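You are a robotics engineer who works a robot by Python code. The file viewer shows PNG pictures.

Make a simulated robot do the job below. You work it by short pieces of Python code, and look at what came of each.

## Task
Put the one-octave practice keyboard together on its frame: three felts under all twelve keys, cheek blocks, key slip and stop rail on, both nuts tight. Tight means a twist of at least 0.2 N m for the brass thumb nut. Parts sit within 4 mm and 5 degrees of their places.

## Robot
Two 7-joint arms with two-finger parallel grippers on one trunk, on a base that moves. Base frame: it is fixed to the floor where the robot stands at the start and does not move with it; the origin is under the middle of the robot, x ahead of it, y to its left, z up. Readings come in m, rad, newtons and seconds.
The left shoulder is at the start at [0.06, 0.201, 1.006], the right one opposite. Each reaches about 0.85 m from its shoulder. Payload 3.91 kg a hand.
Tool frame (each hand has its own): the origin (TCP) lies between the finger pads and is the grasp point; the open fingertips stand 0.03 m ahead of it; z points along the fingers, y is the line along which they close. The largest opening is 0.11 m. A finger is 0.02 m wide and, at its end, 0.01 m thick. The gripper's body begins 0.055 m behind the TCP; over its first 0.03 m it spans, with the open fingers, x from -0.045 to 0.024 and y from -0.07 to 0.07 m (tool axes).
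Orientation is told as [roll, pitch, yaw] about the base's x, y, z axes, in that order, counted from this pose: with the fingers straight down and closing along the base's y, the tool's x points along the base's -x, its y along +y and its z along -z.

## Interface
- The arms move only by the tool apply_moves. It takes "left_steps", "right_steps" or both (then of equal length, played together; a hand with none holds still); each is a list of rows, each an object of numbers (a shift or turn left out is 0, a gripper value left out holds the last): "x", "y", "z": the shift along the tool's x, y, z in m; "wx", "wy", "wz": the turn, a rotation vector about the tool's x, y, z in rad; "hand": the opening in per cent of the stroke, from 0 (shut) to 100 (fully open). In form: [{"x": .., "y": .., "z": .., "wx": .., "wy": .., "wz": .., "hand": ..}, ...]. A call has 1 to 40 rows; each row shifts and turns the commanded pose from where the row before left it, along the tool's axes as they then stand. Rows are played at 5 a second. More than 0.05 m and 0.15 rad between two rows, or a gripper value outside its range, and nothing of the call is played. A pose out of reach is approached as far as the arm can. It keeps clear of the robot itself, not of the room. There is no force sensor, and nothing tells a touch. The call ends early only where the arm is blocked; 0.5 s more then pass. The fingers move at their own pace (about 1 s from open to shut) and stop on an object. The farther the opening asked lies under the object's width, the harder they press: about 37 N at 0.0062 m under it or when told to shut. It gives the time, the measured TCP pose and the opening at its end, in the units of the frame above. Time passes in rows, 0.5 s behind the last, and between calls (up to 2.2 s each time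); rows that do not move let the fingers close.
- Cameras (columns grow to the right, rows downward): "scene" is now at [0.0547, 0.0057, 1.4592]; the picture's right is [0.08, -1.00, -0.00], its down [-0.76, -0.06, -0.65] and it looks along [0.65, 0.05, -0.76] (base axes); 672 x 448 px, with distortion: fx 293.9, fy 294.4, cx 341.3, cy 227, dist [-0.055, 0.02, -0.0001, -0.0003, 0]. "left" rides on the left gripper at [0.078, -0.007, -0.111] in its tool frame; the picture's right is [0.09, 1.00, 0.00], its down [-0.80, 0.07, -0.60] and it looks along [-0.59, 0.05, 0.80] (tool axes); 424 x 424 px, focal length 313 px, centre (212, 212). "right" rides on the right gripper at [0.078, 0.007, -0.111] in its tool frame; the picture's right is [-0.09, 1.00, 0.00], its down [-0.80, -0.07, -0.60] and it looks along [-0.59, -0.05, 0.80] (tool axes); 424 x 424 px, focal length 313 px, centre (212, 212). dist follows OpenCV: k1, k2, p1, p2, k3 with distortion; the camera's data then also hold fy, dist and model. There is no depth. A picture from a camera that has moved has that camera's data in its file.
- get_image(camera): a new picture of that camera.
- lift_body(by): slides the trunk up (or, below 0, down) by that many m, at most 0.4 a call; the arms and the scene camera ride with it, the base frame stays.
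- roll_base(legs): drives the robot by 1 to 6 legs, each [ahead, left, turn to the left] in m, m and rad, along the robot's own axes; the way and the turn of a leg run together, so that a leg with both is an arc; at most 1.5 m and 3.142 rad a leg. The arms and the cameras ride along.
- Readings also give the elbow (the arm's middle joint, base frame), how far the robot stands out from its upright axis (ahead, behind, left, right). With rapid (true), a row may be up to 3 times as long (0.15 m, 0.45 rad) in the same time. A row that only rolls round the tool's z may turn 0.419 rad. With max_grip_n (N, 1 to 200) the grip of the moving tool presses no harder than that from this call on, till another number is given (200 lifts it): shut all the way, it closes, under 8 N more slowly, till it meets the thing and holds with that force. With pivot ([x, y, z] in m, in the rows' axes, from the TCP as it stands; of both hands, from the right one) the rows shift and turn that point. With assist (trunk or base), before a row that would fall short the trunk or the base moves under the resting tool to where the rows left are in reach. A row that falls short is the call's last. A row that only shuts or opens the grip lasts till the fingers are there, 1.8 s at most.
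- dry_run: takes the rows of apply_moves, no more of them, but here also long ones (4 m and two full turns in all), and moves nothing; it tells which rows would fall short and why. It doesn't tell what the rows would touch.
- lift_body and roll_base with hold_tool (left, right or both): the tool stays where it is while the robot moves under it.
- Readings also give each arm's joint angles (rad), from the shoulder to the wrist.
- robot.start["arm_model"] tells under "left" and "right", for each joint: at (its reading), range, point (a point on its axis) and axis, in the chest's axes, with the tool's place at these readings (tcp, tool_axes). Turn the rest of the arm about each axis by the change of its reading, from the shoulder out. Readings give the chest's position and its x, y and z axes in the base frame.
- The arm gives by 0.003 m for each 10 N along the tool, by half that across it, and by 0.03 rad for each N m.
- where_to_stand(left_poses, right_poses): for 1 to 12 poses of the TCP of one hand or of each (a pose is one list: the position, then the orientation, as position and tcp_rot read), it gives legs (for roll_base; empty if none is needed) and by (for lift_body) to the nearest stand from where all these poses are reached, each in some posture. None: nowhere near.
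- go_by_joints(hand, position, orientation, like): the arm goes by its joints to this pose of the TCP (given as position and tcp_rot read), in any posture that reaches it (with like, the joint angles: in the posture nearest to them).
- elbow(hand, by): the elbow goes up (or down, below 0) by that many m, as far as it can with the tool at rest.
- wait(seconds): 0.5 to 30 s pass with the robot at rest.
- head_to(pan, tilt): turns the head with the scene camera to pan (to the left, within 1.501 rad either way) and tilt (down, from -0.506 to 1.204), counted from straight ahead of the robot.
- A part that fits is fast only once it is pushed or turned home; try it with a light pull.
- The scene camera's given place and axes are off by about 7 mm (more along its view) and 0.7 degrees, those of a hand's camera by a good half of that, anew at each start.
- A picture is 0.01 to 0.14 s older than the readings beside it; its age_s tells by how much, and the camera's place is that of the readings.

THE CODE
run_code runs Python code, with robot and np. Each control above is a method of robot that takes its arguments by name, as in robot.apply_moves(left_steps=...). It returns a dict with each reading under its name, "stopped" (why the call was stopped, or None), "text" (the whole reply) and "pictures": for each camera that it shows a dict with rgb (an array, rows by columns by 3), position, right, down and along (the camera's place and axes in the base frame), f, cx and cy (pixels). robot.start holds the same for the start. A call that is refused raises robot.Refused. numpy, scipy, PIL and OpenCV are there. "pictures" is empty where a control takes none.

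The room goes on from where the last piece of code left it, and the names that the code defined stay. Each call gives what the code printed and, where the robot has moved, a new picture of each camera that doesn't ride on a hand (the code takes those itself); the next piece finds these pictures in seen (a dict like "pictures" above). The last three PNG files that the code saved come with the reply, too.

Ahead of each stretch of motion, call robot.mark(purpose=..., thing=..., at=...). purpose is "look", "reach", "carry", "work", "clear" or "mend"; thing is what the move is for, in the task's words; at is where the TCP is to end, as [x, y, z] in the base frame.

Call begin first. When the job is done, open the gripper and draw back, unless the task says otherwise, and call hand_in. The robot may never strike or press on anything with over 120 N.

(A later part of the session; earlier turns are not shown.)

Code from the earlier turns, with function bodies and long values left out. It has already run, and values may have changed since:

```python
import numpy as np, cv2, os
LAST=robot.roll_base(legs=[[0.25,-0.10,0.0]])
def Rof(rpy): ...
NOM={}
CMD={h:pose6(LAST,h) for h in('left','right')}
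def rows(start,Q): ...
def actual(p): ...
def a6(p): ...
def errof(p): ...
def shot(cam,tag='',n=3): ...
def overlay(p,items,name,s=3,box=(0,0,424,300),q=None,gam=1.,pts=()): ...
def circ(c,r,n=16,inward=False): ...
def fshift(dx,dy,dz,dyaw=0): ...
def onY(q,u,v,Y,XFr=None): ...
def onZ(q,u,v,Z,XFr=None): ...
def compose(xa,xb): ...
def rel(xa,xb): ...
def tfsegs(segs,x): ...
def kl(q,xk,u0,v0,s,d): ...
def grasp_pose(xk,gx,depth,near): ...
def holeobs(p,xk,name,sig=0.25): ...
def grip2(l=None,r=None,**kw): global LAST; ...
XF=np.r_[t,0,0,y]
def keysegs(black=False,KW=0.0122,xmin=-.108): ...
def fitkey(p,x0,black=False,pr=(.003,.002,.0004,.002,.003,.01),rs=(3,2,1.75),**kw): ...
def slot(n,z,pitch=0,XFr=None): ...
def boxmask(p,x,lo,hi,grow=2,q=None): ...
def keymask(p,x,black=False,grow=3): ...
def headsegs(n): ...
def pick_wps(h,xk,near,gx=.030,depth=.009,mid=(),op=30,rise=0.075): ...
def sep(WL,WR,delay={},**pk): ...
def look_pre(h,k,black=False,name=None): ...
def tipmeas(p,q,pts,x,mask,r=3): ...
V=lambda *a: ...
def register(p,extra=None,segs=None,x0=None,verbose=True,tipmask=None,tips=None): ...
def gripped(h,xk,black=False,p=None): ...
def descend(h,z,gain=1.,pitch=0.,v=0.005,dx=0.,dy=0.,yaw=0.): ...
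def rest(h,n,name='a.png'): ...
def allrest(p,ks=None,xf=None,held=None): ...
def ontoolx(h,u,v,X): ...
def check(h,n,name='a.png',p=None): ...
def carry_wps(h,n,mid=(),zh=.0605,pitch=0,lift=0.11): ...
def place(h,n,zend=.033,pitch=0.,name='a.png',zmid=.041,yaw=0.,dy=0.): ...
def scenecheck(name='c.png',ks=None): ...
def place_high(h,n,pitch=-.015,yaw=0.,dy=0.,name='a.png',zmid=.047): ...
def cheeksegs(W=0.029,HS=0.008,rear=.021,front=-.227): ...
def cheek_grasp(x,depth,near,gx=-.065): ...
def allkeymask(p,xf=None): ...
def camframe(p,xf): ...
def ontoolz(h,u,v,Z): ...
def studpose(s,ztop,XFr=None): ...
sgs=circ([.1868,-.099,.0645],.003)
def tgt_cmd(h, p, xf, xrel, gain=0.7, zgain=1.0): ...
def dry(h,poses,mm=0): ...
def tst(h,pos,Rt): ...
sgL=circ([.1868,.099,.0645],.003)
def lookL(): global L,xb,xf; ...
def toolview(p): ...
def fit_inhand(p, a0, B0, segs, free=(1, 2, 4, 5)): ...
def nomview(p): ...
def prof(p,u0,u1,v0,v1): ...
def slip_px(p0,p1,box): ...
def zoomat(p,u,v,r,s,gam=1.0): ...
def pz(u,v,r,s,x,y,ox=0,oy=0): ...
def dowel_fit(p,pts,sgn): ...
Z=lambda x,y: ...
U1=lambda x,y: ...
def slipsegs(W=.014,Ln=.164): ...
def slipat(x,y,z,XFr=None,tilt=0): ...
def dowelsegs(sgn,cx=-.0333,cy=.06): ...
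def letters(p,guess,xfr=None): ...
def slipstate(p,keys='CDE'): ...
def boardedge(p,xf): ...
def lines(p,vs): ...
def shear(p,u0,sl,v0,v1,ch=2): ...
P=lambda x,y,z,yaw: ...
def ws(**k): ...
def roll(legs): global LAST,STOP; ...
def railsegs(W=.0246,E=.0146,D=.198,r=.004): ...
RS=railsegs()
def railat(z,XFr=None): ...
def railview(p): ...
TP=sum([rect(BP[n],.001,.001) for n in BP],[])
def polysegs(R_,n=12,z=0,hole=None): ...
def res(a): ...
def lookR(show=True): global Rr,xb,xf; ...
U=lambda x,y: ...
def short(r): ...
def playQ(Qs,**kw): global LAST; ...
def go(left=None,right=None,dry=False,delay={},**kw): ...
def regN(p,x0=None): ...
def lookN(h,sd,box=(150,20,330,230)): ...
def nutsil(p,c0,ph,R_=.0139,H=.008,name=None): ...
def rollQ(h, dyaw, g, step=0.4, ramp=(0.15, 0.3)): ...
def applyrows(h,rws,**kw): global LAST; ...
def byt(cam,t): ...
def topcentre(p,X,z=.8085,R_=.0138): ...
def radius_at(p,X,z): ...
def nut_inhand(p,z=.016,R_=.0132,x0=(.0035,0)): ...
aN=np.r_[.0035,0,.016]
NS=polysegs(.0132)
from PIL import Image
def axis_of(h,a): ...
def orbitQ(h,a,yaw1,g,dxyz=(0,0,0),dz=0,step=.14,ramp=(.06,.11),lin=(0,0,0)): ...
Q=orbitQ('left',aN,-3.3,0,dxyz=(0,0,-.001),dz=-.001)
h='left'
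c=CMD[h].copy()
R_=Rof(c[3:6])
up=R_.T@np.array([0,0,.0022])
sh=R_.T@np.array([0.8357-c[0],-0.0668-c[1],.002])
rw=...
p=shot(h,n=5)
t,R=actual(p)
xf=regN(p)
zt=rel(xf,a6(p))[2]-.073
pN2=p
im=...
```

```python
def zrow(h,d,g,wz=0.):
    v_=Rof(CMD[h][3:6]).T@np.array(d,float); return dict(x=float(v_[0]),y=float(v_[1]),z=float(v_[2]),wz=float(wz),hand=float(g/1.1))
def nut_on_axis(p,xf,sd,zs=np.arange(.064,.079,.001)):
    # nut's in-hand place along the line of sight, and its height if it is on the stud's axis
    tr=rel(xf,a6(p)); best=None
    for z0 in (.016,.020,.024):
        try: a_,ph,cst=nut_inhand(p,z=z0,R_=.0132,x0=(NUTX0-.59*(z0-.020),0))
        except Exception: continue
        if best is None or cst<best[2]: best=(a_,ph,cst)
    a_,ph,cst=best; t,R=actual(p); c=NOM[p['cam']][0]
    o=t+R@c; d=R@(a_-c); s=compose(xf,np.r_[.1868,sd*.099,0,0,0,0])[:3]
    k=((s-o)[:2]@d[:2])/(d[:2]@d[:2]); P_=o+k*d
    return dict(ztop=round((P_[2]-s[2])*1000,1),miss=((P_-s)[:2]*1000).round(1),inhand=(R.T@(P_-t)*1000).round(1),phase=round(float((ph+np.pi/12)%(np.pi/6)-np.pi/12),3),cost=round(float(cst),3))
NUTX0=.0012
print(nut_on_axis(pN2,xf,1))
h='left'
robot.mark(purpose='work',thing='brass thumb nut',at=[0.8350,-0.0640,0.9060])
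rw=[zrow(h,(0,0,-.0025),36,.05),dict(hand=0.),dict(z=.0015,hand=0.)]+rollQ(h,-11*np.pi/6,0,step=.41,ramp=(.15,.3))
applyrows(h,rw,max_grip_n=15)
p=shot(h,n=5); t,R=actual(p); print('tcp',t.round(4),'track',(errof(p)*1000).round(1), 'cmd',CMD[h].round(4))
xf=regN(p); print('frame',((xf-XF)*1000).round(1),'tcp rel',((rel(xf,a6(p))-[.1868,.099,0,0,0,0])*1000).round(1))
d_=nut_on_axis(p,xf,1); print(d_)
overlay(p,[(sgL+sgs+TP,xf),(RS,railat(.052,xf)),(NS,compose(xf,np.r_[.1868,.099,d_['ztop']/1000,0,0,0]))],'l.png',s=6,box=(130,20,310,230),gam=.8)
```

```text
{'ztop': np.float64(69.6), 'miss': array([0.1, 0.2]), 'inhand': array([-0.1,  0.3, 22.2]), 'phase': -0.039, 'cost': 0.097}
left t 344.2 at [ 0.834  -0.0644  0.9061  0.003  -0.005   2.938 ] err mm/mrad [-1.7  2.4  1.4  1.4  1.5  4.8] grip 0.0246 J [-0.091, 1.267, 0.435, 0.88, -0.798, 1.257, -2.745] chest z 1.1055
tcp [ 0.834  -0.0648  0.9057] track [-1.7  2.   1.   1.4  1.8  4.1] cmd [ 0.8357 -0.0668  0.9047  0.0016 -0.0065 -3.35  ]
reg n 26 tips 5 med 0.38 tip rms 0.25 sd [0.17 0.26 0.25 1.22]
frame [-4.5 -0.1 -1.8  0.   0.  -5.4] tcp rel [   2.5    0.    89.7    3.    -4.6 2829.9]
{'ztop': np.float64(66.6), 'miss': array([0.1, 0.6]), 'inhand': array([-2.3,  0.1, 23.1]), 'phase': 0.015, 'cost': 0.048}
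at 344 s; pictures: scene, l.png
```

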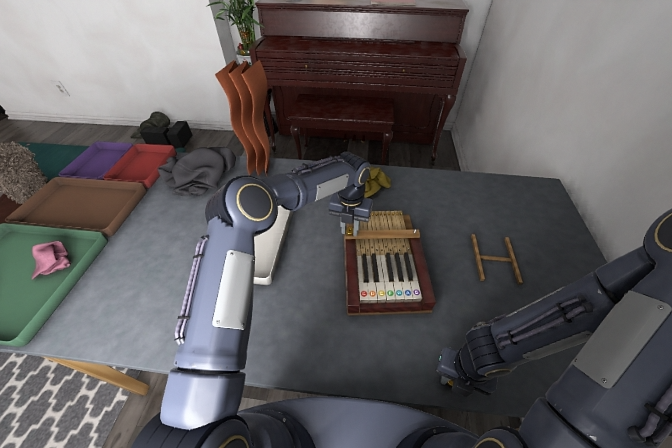

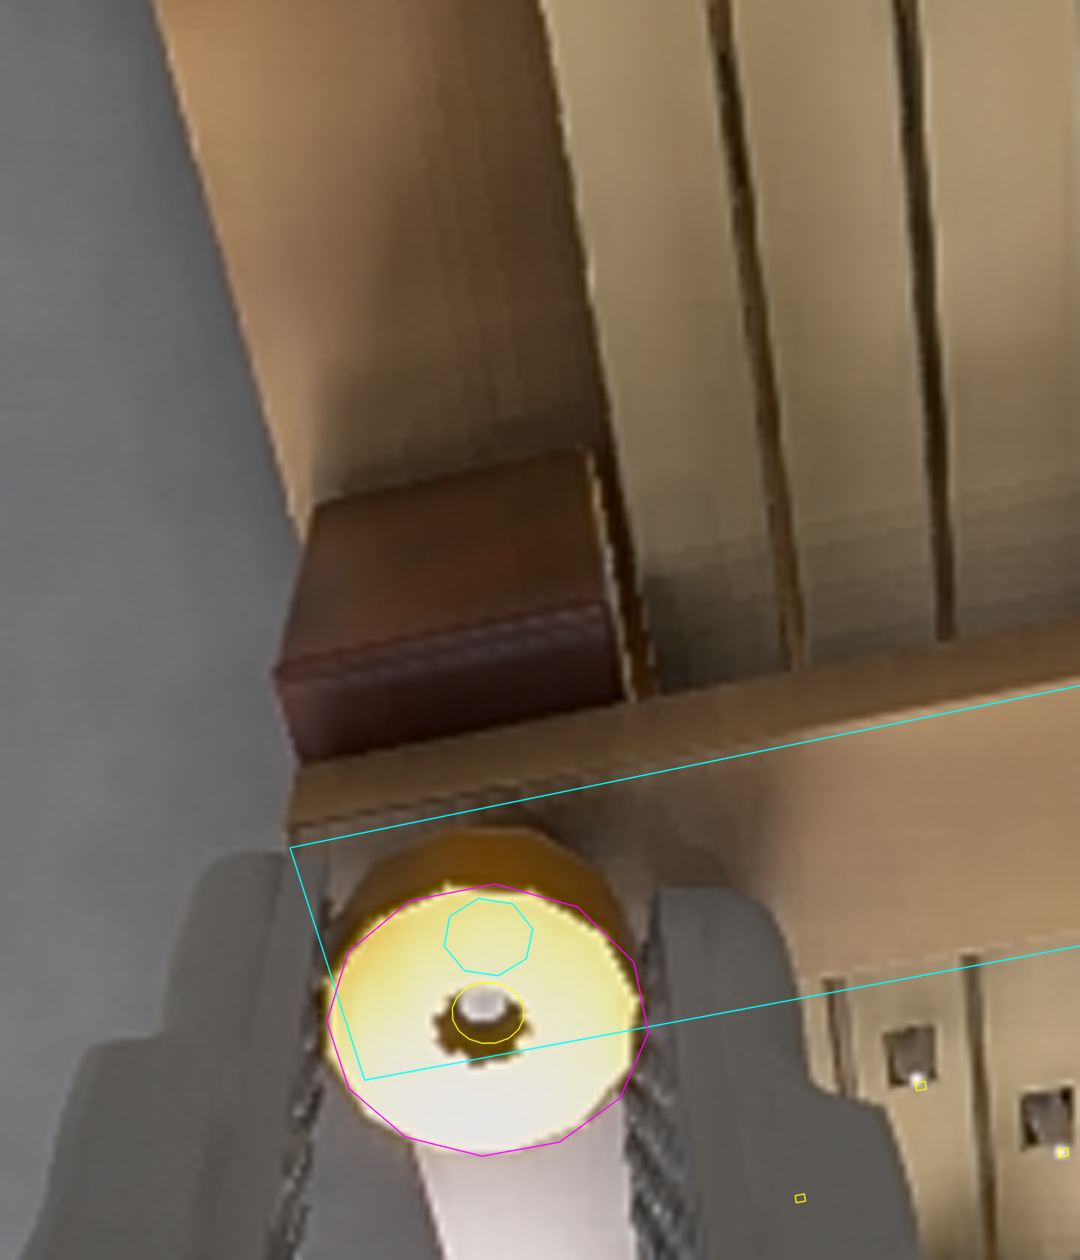

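```python
def meas(h,sd,box=(130,20,310,230)):
    p=shot(h,n=5); t,R=actual(p); print('tcp',t.round(4),'track',(errof(p)*1000).round(1), 'cmd',CMD[h].round(4))
    xf=regN(p); print('frame',((xf-XF)*1000).round(1),'tcp rel',((rel(xf,a6(p))-[.1868,sd*.099,0,0,0,0])*1000).round(1))
    d_=nut_on_axis(p,xf,sd); print(d_)
    overlay(p,[(sgL+sgs+TP,xf),(RS,railat(.052,xf)),(NS,compose(xf,np.r_[.1868,sd*.099,d_['ztop']/1000,0,0,0]))],h[0]+'.png',s=6,box=box,gam=.8)
    return p,xf,d_
h='left'
robot.mark(purpose='work',thing='brass thumb nut',at=[0.8350,-0.0640,0.9060])
rw=[dict(hand=36/1.1)]+rollQ(h,11*np.pi/6,36,step=.41,ramp=(.2,))
applyrows(h,rw)
pN3,xf,d_=meas(h,1)
```

```text
left t 348.5 at [ 0.8338 -0.0635  0.9066  0.005   0.      2.417 ] err mm/mrad [-1.9  3.3  1.9  0.4  4.8  7.4] grip 0.0359 J [-0.469, 1.278, -0.522, 0.881, 0.187, 1.136, 2.611] chest z 1.1049
tcp [ 0.834  -0.0633  0.9068] track [-1.7  3.5  2.1  1.7  4.5  7.5] cmd [ 0.8357 -0.0668  0.9047  0.0046 -0.0048  2.4096]
reg n 44 tips 5 med 0.13 tip rms 0.12 sd [0.11 0.15 0.2  0.82]
frame [-0.2 -0.4  1.2  0.   0.   3.6] tcp rel [  -0.7    0.5   87.8    6.3   -0.3 2300.7]
{'ztop': np.float64(68.7), 'miss': array([-0.2, -0.2]), 'inhand': array([ 0.9, -0. , 19.1]), 'phase': 0.093, 'cost': 0.079}
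at 348 s; pictures: scene, l.png
```

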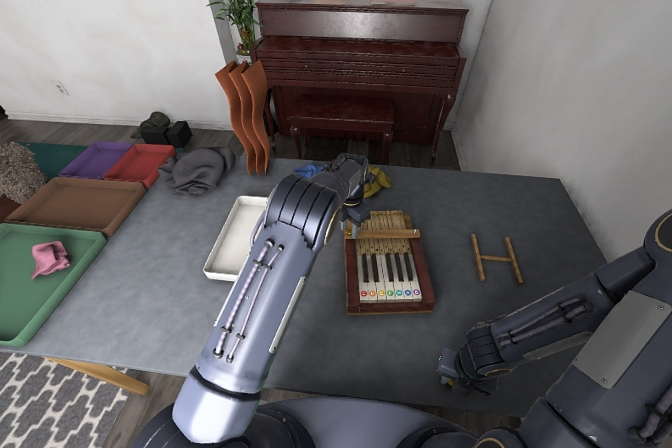

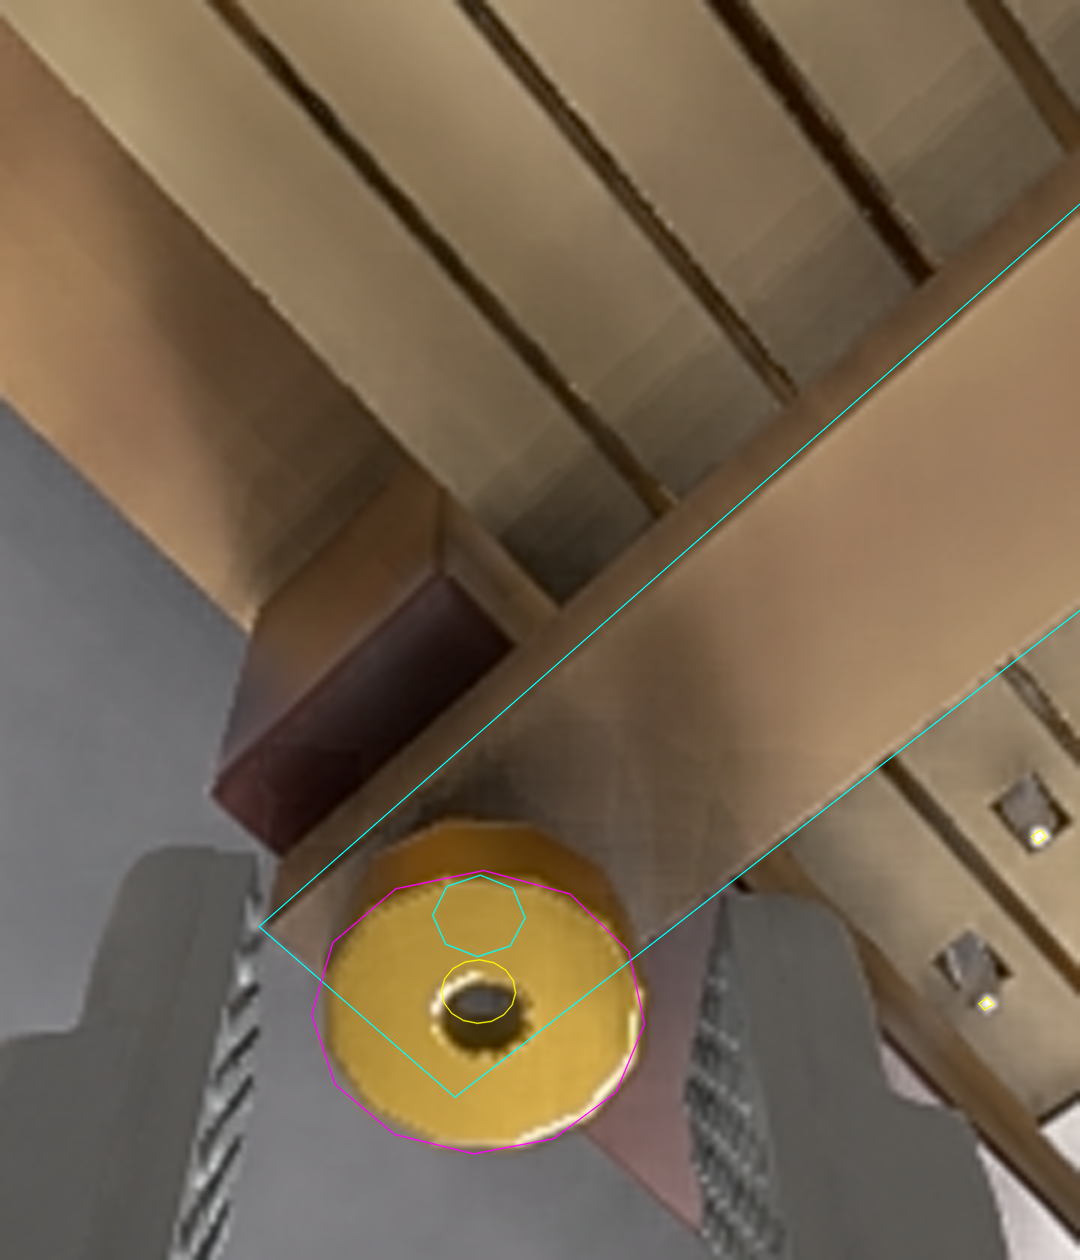

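```python
h='left'
robot.mark(purpose='work',thing='brass thumb nut',at=[0.8350,-0.0640,0.9050])
rw=[zrow(h,(.0006,-.0003,-.0003),36,-.05),dict(hand=0.),dict(z=.0007,hand=0.)]+rollQ(h,-11*np.pi/6,0,step=.41,ramp=(.15,.3))
applyrows(h,rw,max_grip_n=15)
p,xf,d_=meas(h,1)
```

```text
left t 353.4 at [ 0.8342 -0.0651  0.9043  0.002  -0.004   2.988 ] err mm/mrad [-2.1  2.   0.6  0.7  2.6  4.8] grip 0.0246 J [-0.077, 1.276, 0.468, 0.88, -0.831, 1.262, -2.683] chest z 1.1056
tcp [ 0.8342 -0.0647  0.9045] track [-2.1  2.4  0.8  1.1  3.4  5.8] cmd [ 0.8363 -0.0671  0.9037  0.0013 -0.0066 -3.3   ]
reg n 26 tips 6 med 0.13 tip rms 0.19 sd [0.12 0.24 0.19 1.07]
frame [-2.9  0.1 -0.3  0.   0.  -3.8] tcp rel [   1.3   -0.1   87.     2.4   -3.1 2880. ]
{'ztop': np.float64(67.1), 'miss': array([0. , 0.2]), 'inhand': array([-1.2, -0. , 19.9]), 'phase': -0.003, 'cost': 0.037}
at 353 s; pictures: scene, l.png
```

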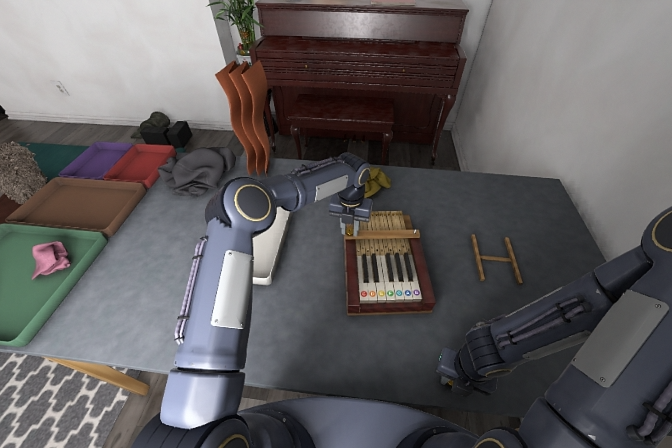

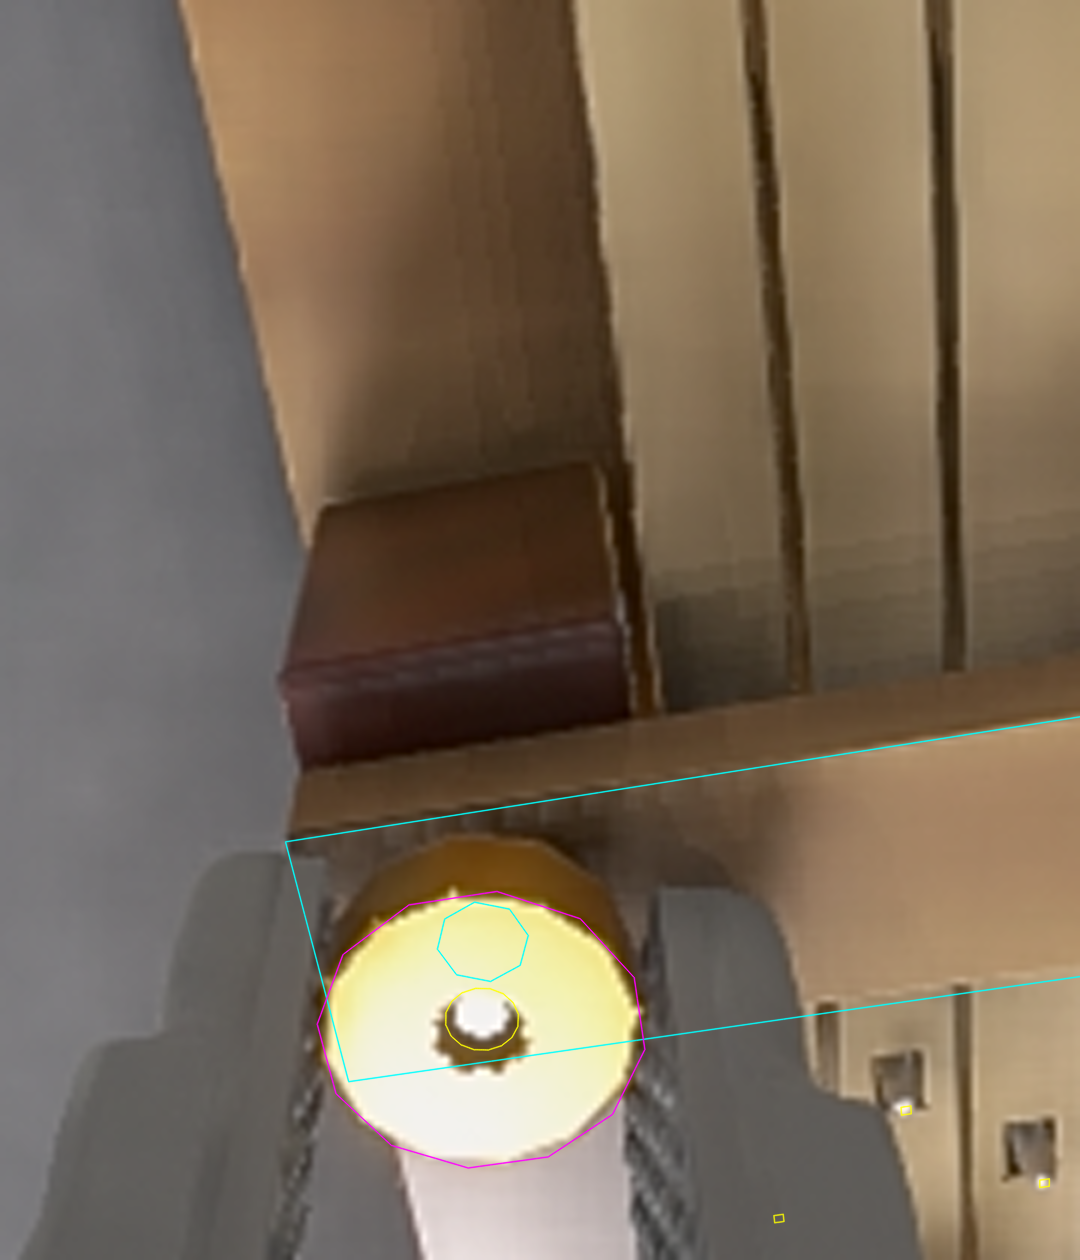

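```python
h='left'
robot.mark(purpose='work',thing='brass thumb nut',at=[0.8350,-0.0640,0.9050])
rw=[dict(hand=36/1.1)]+rollQ(h,11*np.pi/6,36,step=.41,ramp=(.2,))
applyrows(h,rw)
pN4,xf,d_=meas(h,1)
```

```text
left t 358.1 at [ 0.8334 -0.0632  0.9059  0.009   0.      2.471 ] err mm/mrad [-2.9  3.9  2.2  4.6  5.  11.4] grip 0.0355 J [-0.464, 1.283, -0.517, 0.876, 0.182, 1.134, 2.667] chest z 1.1037
tcp [ 0.8345 -0.0632  0.9055] track [-1.8  3.9  1.8  3.3  5.2 11. ] cmd [ 0.8363 -0.0671  0.9037  0.0044 -0.005   2.4596]
reg n 43 tips 5 med 0.14 tip rms 0.12 sd [0.11 0.15 0.2  0.83]
frame [-0.7  0.2  1.   0.   0.   3.3] tcp rel [   0.2    0.1   86.7    7.6    0.2 2354.5]
{'ztop': np.float64(68.2), 'miss': array([-0.2, -0.4]), 'inhand': array([-0.1,  0.5, 18.5]), 'phase': 0.0, 'cost': 0.056}
at 358 s; pictures: scene, l.png
```

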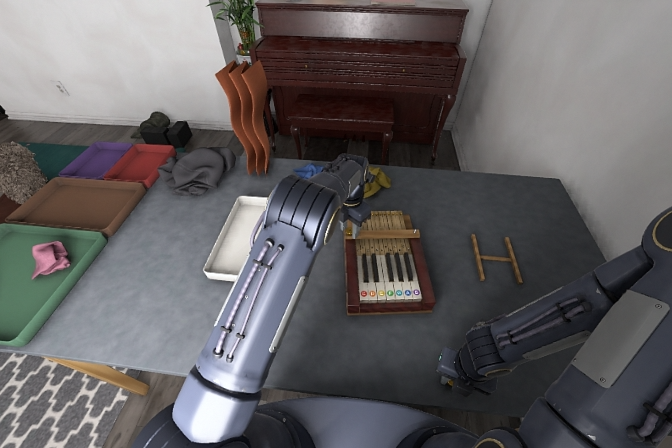

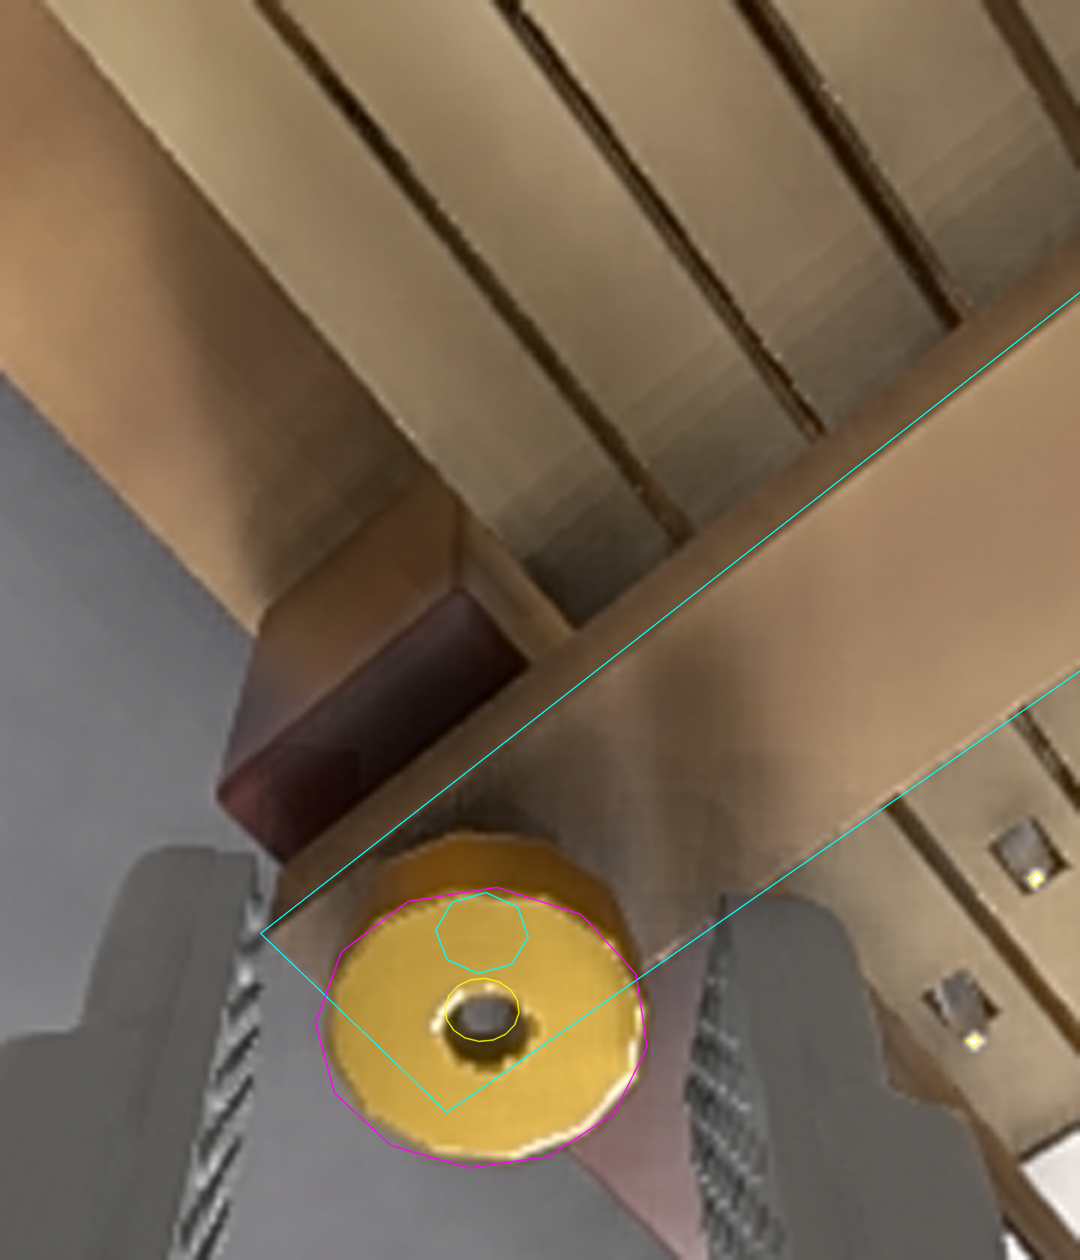

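```python
h='left'
robot.mark(purpose='work',thing='brass thumb nut',at=[0.8350,-0.0640,0.9045])
rw=[dict(hand=0.),dict(z=.0005,hand=0.)]+rollQ(h,-11*np.pi/6,0,step=.41,ramp=(.15,.3))
applyrows(h,rw,max_grip_n=15)
p,xf,d_=meas(h,1)
```

```text
left t 362.9 at [ 0.8348 -0.0652  0.9047  0.002  -0.005   2.991 ] err mm/mrad [-1.5  1.9  1.5  0.7  1.6  7.8] grip 0.0246 J [-0.082, 1.279, 0.457, 0.874, -0.824, 1.258, -2.684] chest z 1.1069
tcp [ 0.8351 -0.0645  0.9043] track [-1.2  2.6  1.1 -0.6  2.6  7.8] cmd [ 0.8363 -0.0671  0.9032  0.0013 -0.0066 -3.3   ]
reg n 26 tips 5 med 0.29 tip rms 0.34 sd [0.15 0.29 0.21 1.28]
frame [-4.3 -0.2 -1.1  0.   0.  -4. ] tcp rel [   3.5    0.1   87.5    0.7   -4.  2882.2]
{'ztop': np.float64(64.2), 'miss': array([0.1, 0.8]), 'inhand': array([-3.4,  0.1, 23.4]), 'phase': -0.032, 'cost': 0.056}
at 363 s; pictures: scene, l.png
```

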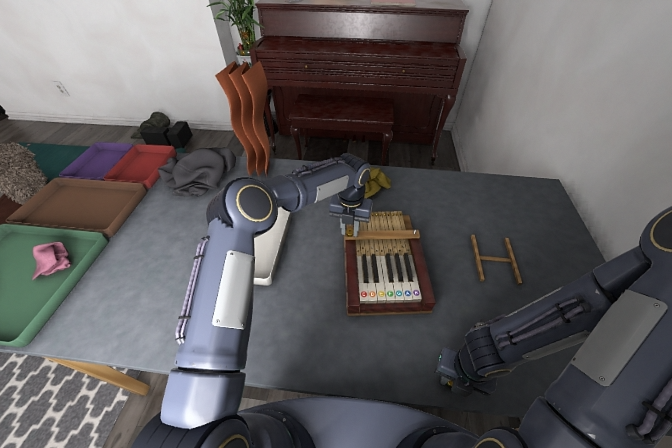

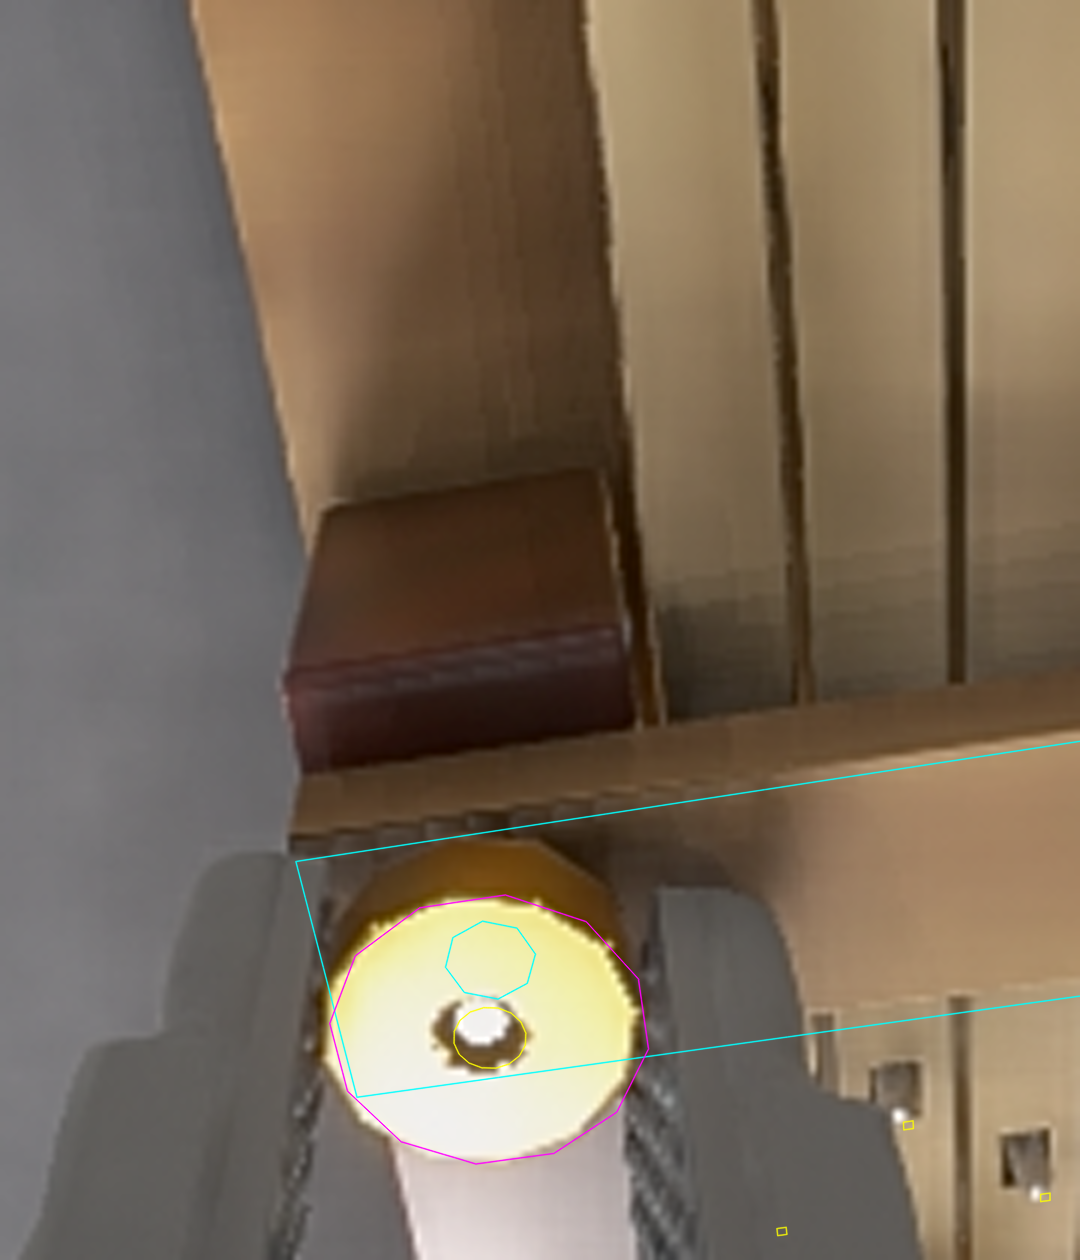

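```python
h='left'
robot.mark(purpose='work',thing='brass thumb nut',at=[0.8350,-0.0640,0.9045])
rw=[dict(hand=36/1.1)]+rollQ(h,11*np.pi/6,36,step=.41,ramp=(.2,))
applyrows(h,rw)
pN5,xf,d_=meas(h,1)
def strip(ps,name,box=(170,145,250,225),s=4):
    ims=[Image.fromarray(np.clip(255*(q['rgb']/255.)**.8,0,255).astype(np.uint8)).crop(box).resize(((box[2]-box[0])*s,(box[3]-box[1])*s),Image.BICUBIC) for q in ps]
    W=Image.new('RGB',(sum(i.width for i in ims),ims[0].height)); x=0
    for i in ims: W.paste(i,(x,0)); x+=i.width
    W.save(name)
strip([pN2,pN3,pN4,pN5],'z.png')
```

```text
left t 366.9 at [ 0.8344 -0.0634  0.9058  0.005   0.002   2.468 ] err mm/mrad [-1.9  3.7  2.6  0.6  7.   8.4] grip 0.0357 J [-0.471, 1.286, -0.529, 0.883, 0.194, 1.126, 2.658] chest z 1.105
tcp [ 0.835  -0.0639  0.9056] track [-1.2  3.2  2.4  0.2  7.4  7.9] cmd [ 0.8363 -0.0671  0.9032  0.0044 -0.005   2.4596]
reg n 43 tips 5 med 0.24 tip rms 0.19 sd [0.13 0.19 0.22 1.05]
frame [ 1.2 -1.   2.2  0.   0.   6.7] tcp rel [  -0.7    0.1   85.6    4.6    2.3 2348. ]
{'ztop': np.float64(67.6), 'miss': array([-0.4, -0.7]), 'inhand': array([ 0.6,  0.2, 18. ]), 'phase': 0.038, 'cost': 0.078}
at 367 s; pictures: scene, l.png, z.png
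```

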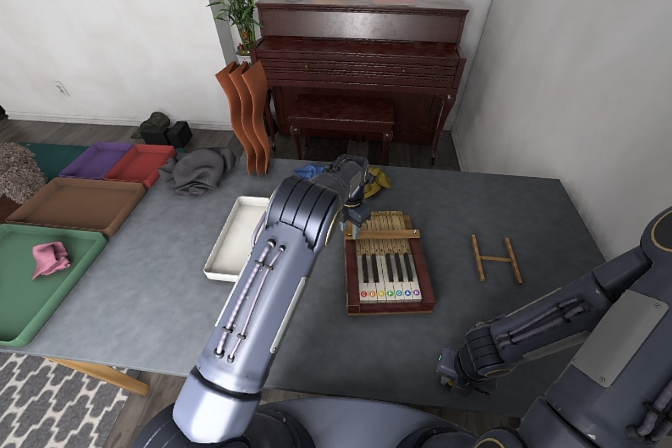

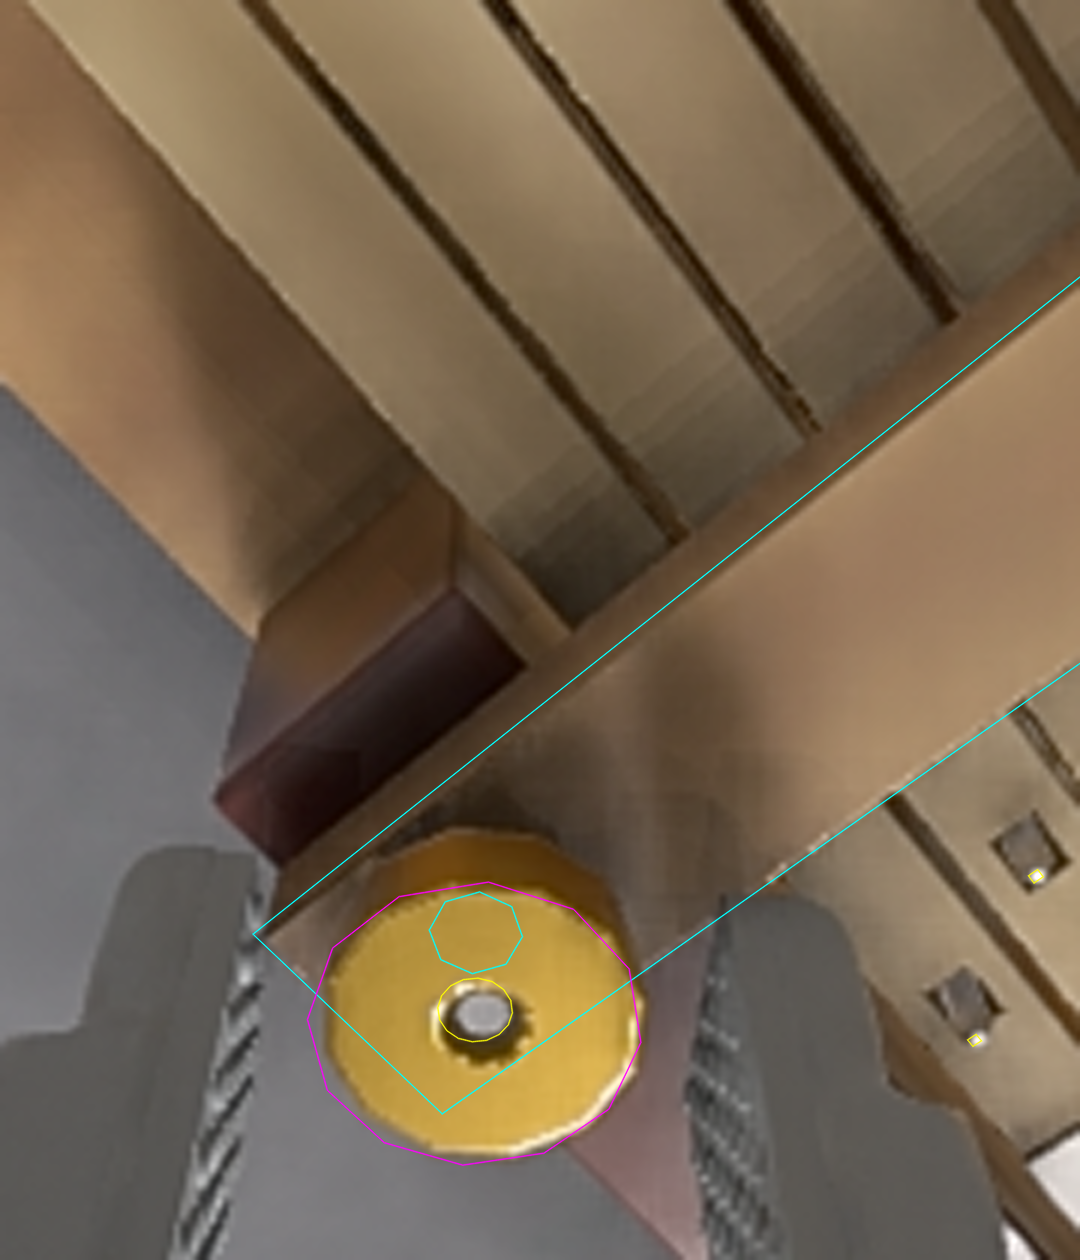

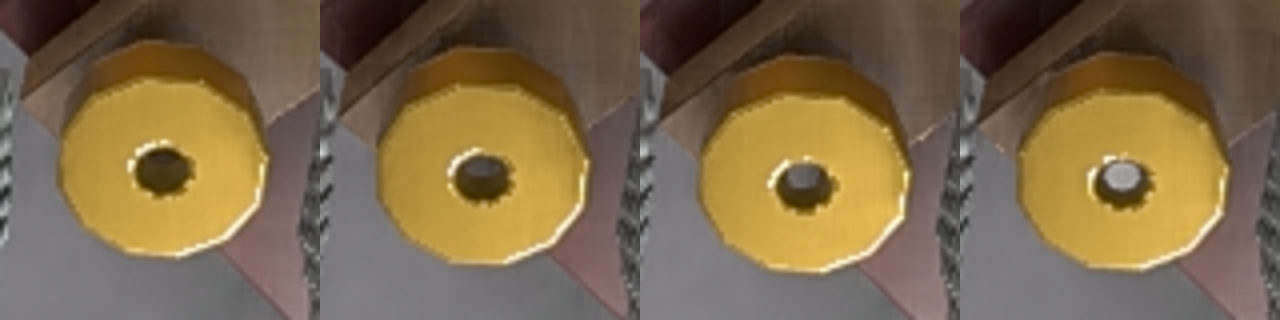

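```python
h='left'
robot.mark(purpose='work',thing='brass thumb nut',at=[0.8350,-0.0640,0.9045])
rw=[dict(hand=0.)]+rollQ(h,-11*np.pi/6,0,step=.41,ramp=(.15,.3))
applyrows(h,rw,max_grip_n=15)
pE5,xf,d_=meas(h,1)
```

```text
left t 371.7 at [ 0.8348 -0.0643  0.9043  0.006  -0.007   2.988 ] err mm/mrad [-1.5  2.8  1.1  4.7 -0.4  4.8] grip 0.0248 J [-0.082, 1.276, 0.449, 0.876, -0.812, 1.255, -2.693] chest z 1.1052
tcp [ 0.8353 -0.0643  0.9042] track [-1.   2.8  0.9  3.4  1.3  4.7] cmd [ 0.8363 -0.0671  0.9032  0.0013 -0.0066 -3.3   ]
reg n 27 tips 6 med 0.27 tip rms 0.35 sd [0.13 0.28 0.2  1.23]
frame [-3.5  0.  -0.6  0.   0.  -4.6] tcp rel [   2.9    0.3   86.9    4.7   -5.2 2879.6]
{'ztop': np.float64(63.9), 'miss': array([0. , 0.8]), 'inhand': array([-2.7,  0.1, 23. ]), 'phase': -0.046, 'cost': 0.062}
at 372 s; pictures: scene, l.png
```

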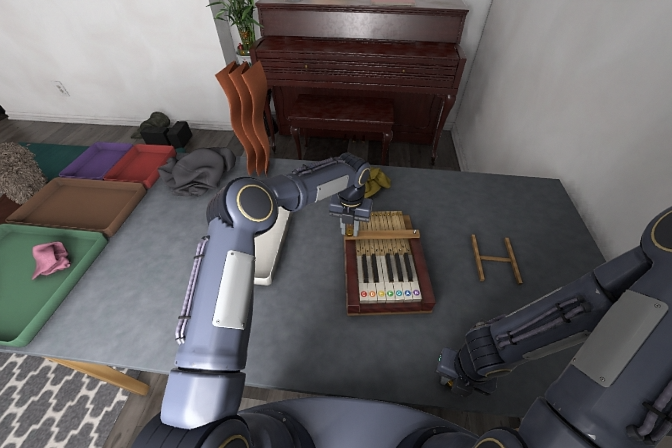

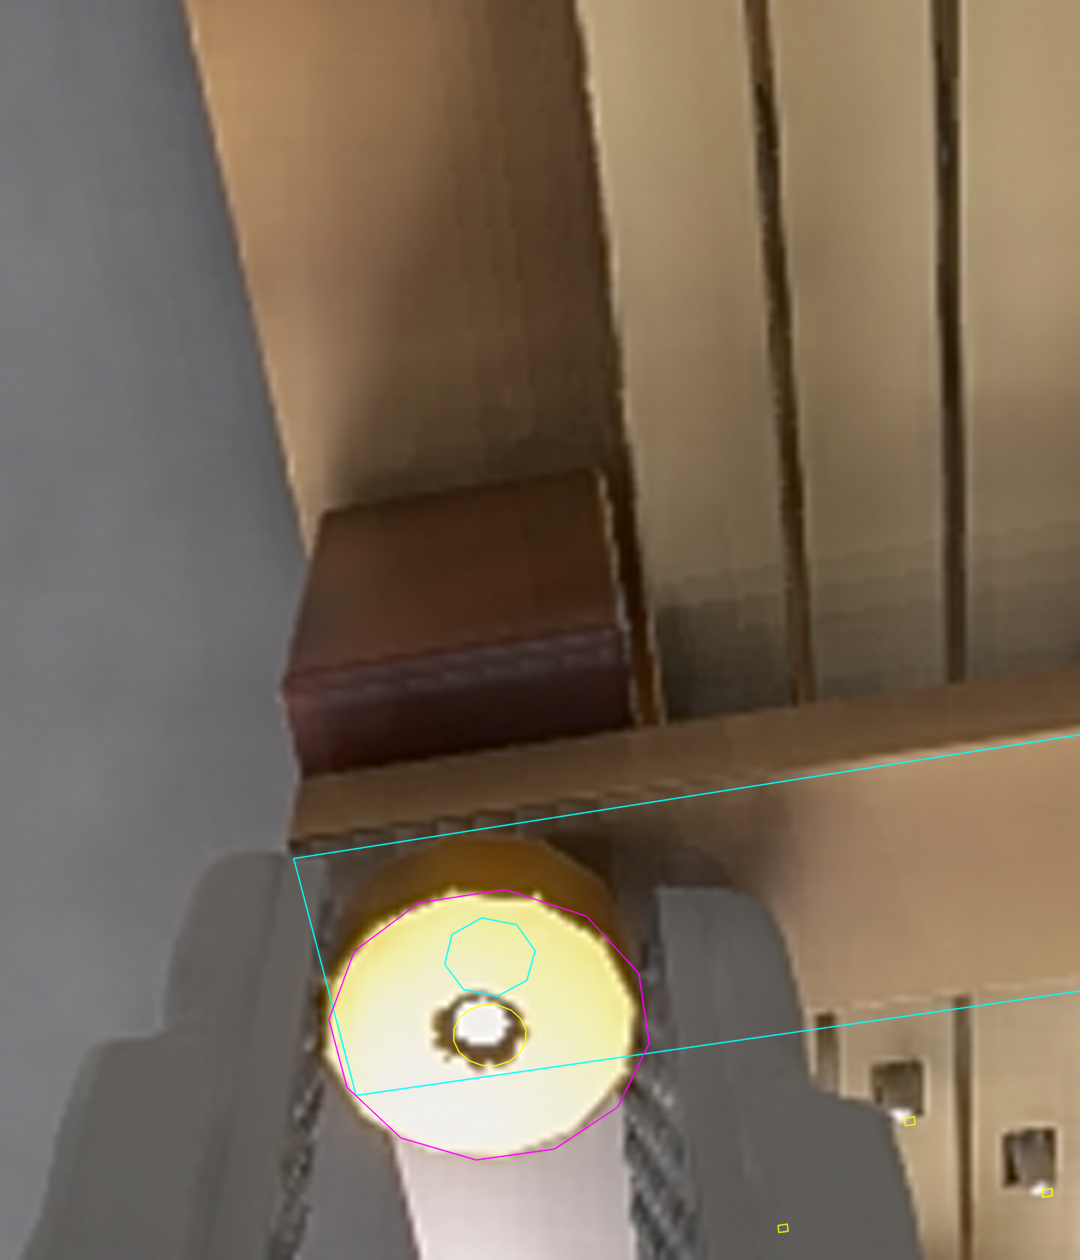

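```python
h='left'
robot.mark(purpose='work',thing='brass thumb nut',at=[0.8350,-0.0640,0.9045])
applyrows(h,[dict(wz=.1,hand=0.),dict(wz=.12,hand=0.)],max_grip_n=15)
pE6,xf,d_=meas(h,1)
strip([pE5,pE6],'z.png',s=8)
```

```text
left t 372.4 at [ 0.8349 -0.0644  0.9043  0.006  -0.005   2.767 ] err mm/mrad [-1.4  2.7  1.1  3.3  1.1  3.8] grip 0.0247 J [-0.075, 1.281, 0.473, 0.873, -0.836, 1.265, -2.908] chest z 1.1052
tcp [ 0.8347 -0.0647  0.9044] track [-1.6  2.4  1.2  2.1  1.8  3.6] cmd [ 0.8363 -0.0671  0.9032  0.0027 -0.0061 -3.52  ]
reg n 31 tips 6 med 0.18 tip rms 0.26 sd [0.14 0.22 0.22 1.08]
frame [-3.5  0.6 -0.4  0.   0.  -5.9] tcp rel [   2.1   -0.4   87.     4.7   -4.4 2660. ]
{'ztop': np.float64(65.2), 'miss': array([0.1, 0.3]), 'inhand': array([-2. ,  0.1, 21.8]), 'phase': 0.05, 'cost': 0.05}
at 372 s; pictures: scene, l.png, z.png
```

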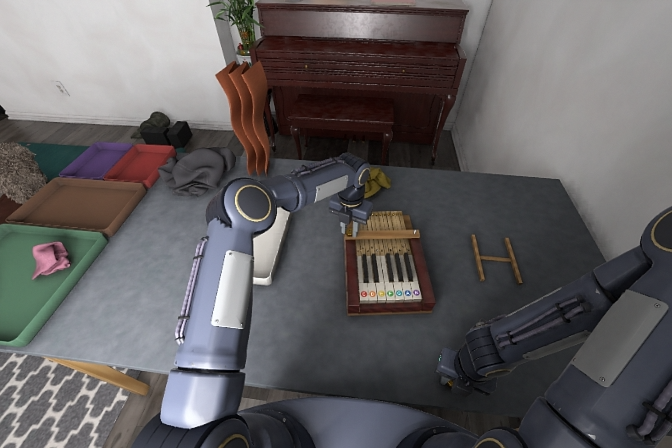

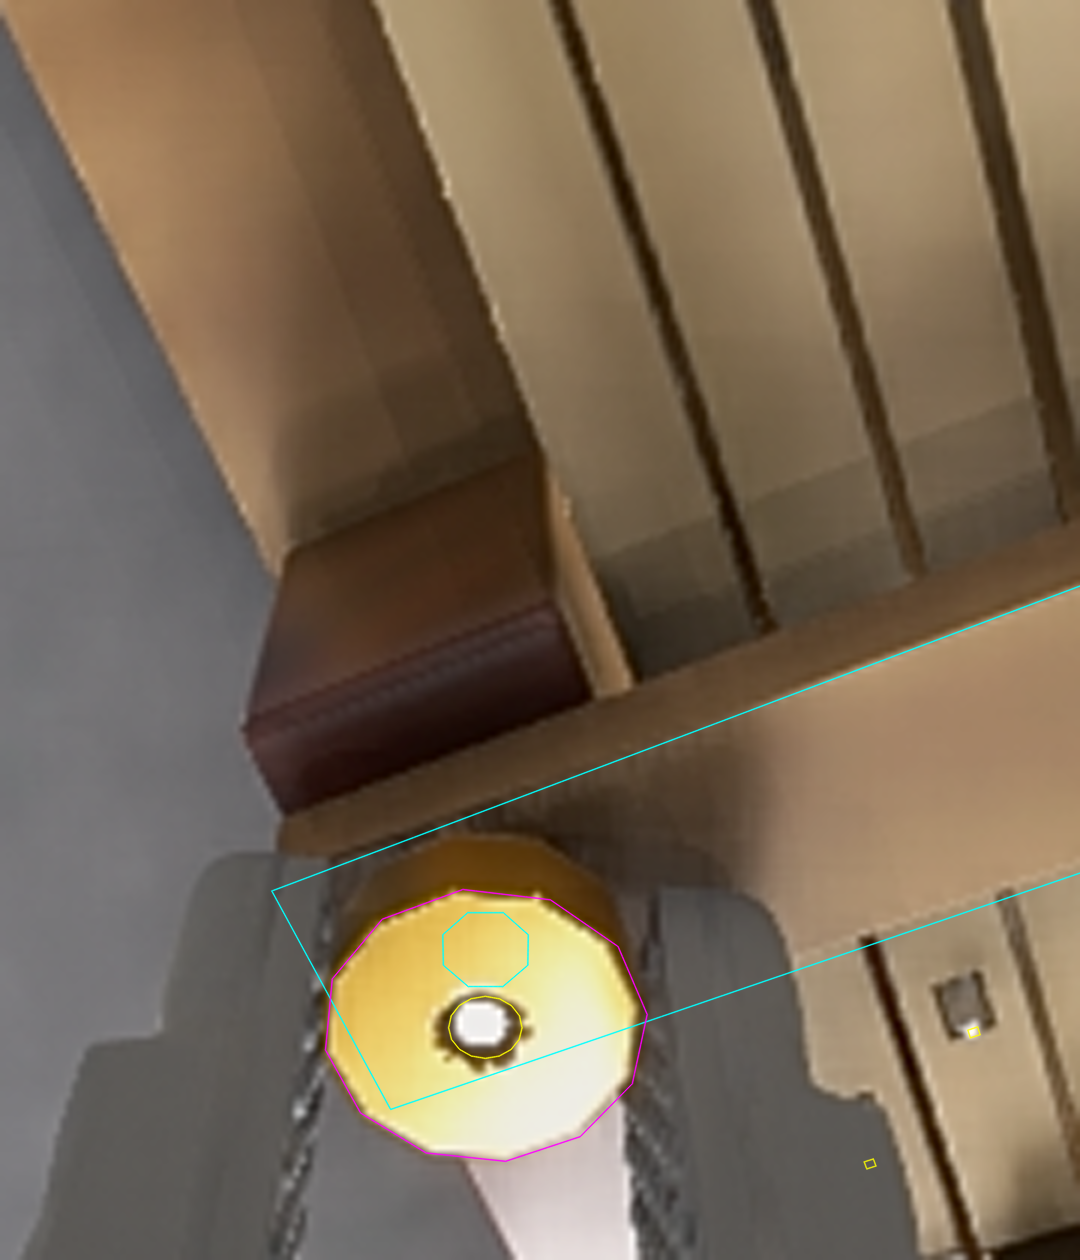

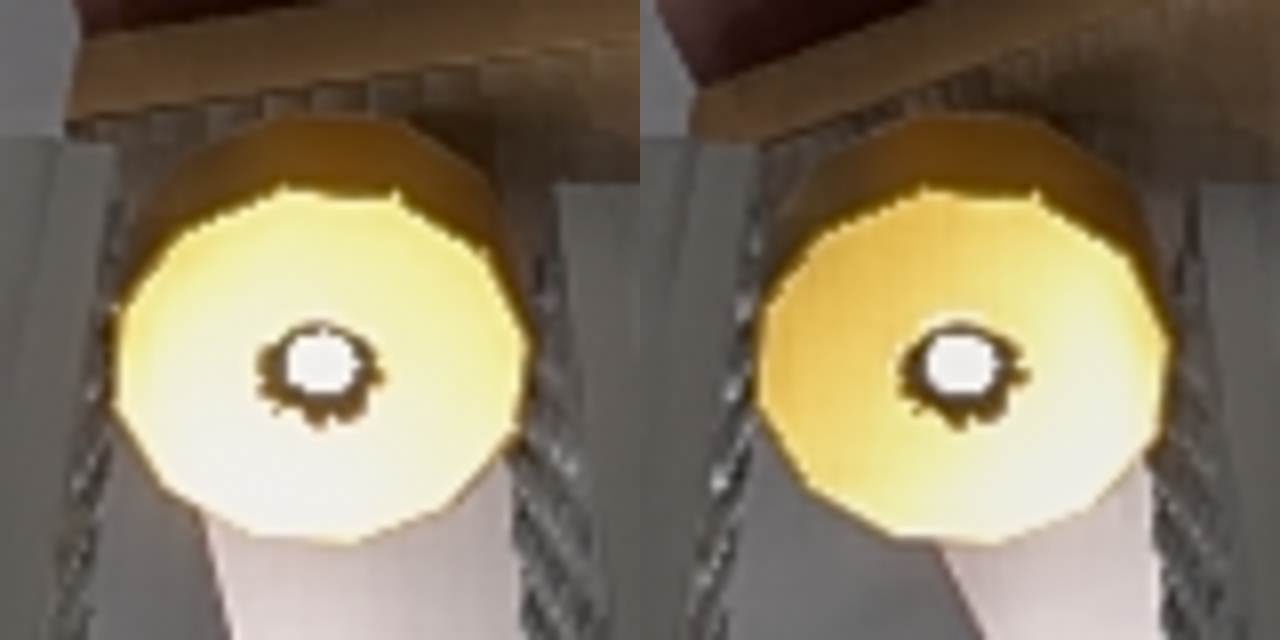

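```python
h='left'
robot.mark(purpose='work',thing='brass thumb nut',at=[0.8350,-0.0640,0.9045])
rw=[dict(hand=36/1.1)]+rollQ(h,11*np.pi/6,36,step=.41,ramp=(.2,))
applyrows(h,rw)
pN6,xf,d_=meas(h,1)
rw=[dict(hand=0.)]+rollQ(h,-1.44,0,step=.41,ramp=(.2,))
applyrows(h,rw,max_grip_n=15)
pE7=shot(h,n=5); print((errof(pE7)*1000).round(1), nut_inhand(pE7,z=.019,x0=(0,0)))
strip([pN5,pN6,pE6,pE7],'z.png')
```

```text
left t 376.7 at [ 0.8355 -0.063   0.9052  0.006  -0.003   2.249 ] err mm/mrad [-0.8  4.1  2.   0.6  1.   9.4] grip 0.0357 J [-0.456, 1.278, -0.487, 0.876, 0.143, 1.134, 2.466] chest z 1.1038
tcp [ 0.8352 -0.0632  0.9049] track [-1.1  3.9  1.7 -0.6  0.5  9.6] cmd [ 0.8363 -0.0671  0.9032  0.0054 -0.004   2.2396]
reg n 50 tips 5 med 0.06 tip rms 0.11 sd [0.1  0.12 0.19 0.71]
frame [-0.3  1.2  0.4  0.   0.  -0.9] tcp rel [  -0.    -0.2   86.6    4.8   -3.5 2137.3]
{'ztop': np.float64(65.4), 'miss': array([-0.1, -0.1]), 'inhand': array([-0.1, -0.1, 21.2]), 'phase': 0.062, 'cost': 0.07}
left t 379.3 at [ 0.8368 -0.0643  0.9037  0.001   0.002   0.805 ] err mm/mrad [ 0.5  2.8  0.5 -3.6 -2.8  5.4] grip 0.0247 J [-0.354, 1.243, -0.225, 0.878, -0.136, 1.127, 1.145] chest z 1.1038
[-0.   3.4  0.8 -3.4 -2.6  5.6] (array([0.001 , 0.0001, 0.019 ]), np.float64(0.5395995983280956), np.float64(0.09593896025457861))
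at 379 s; pictures: scene, l.png, z.png
```

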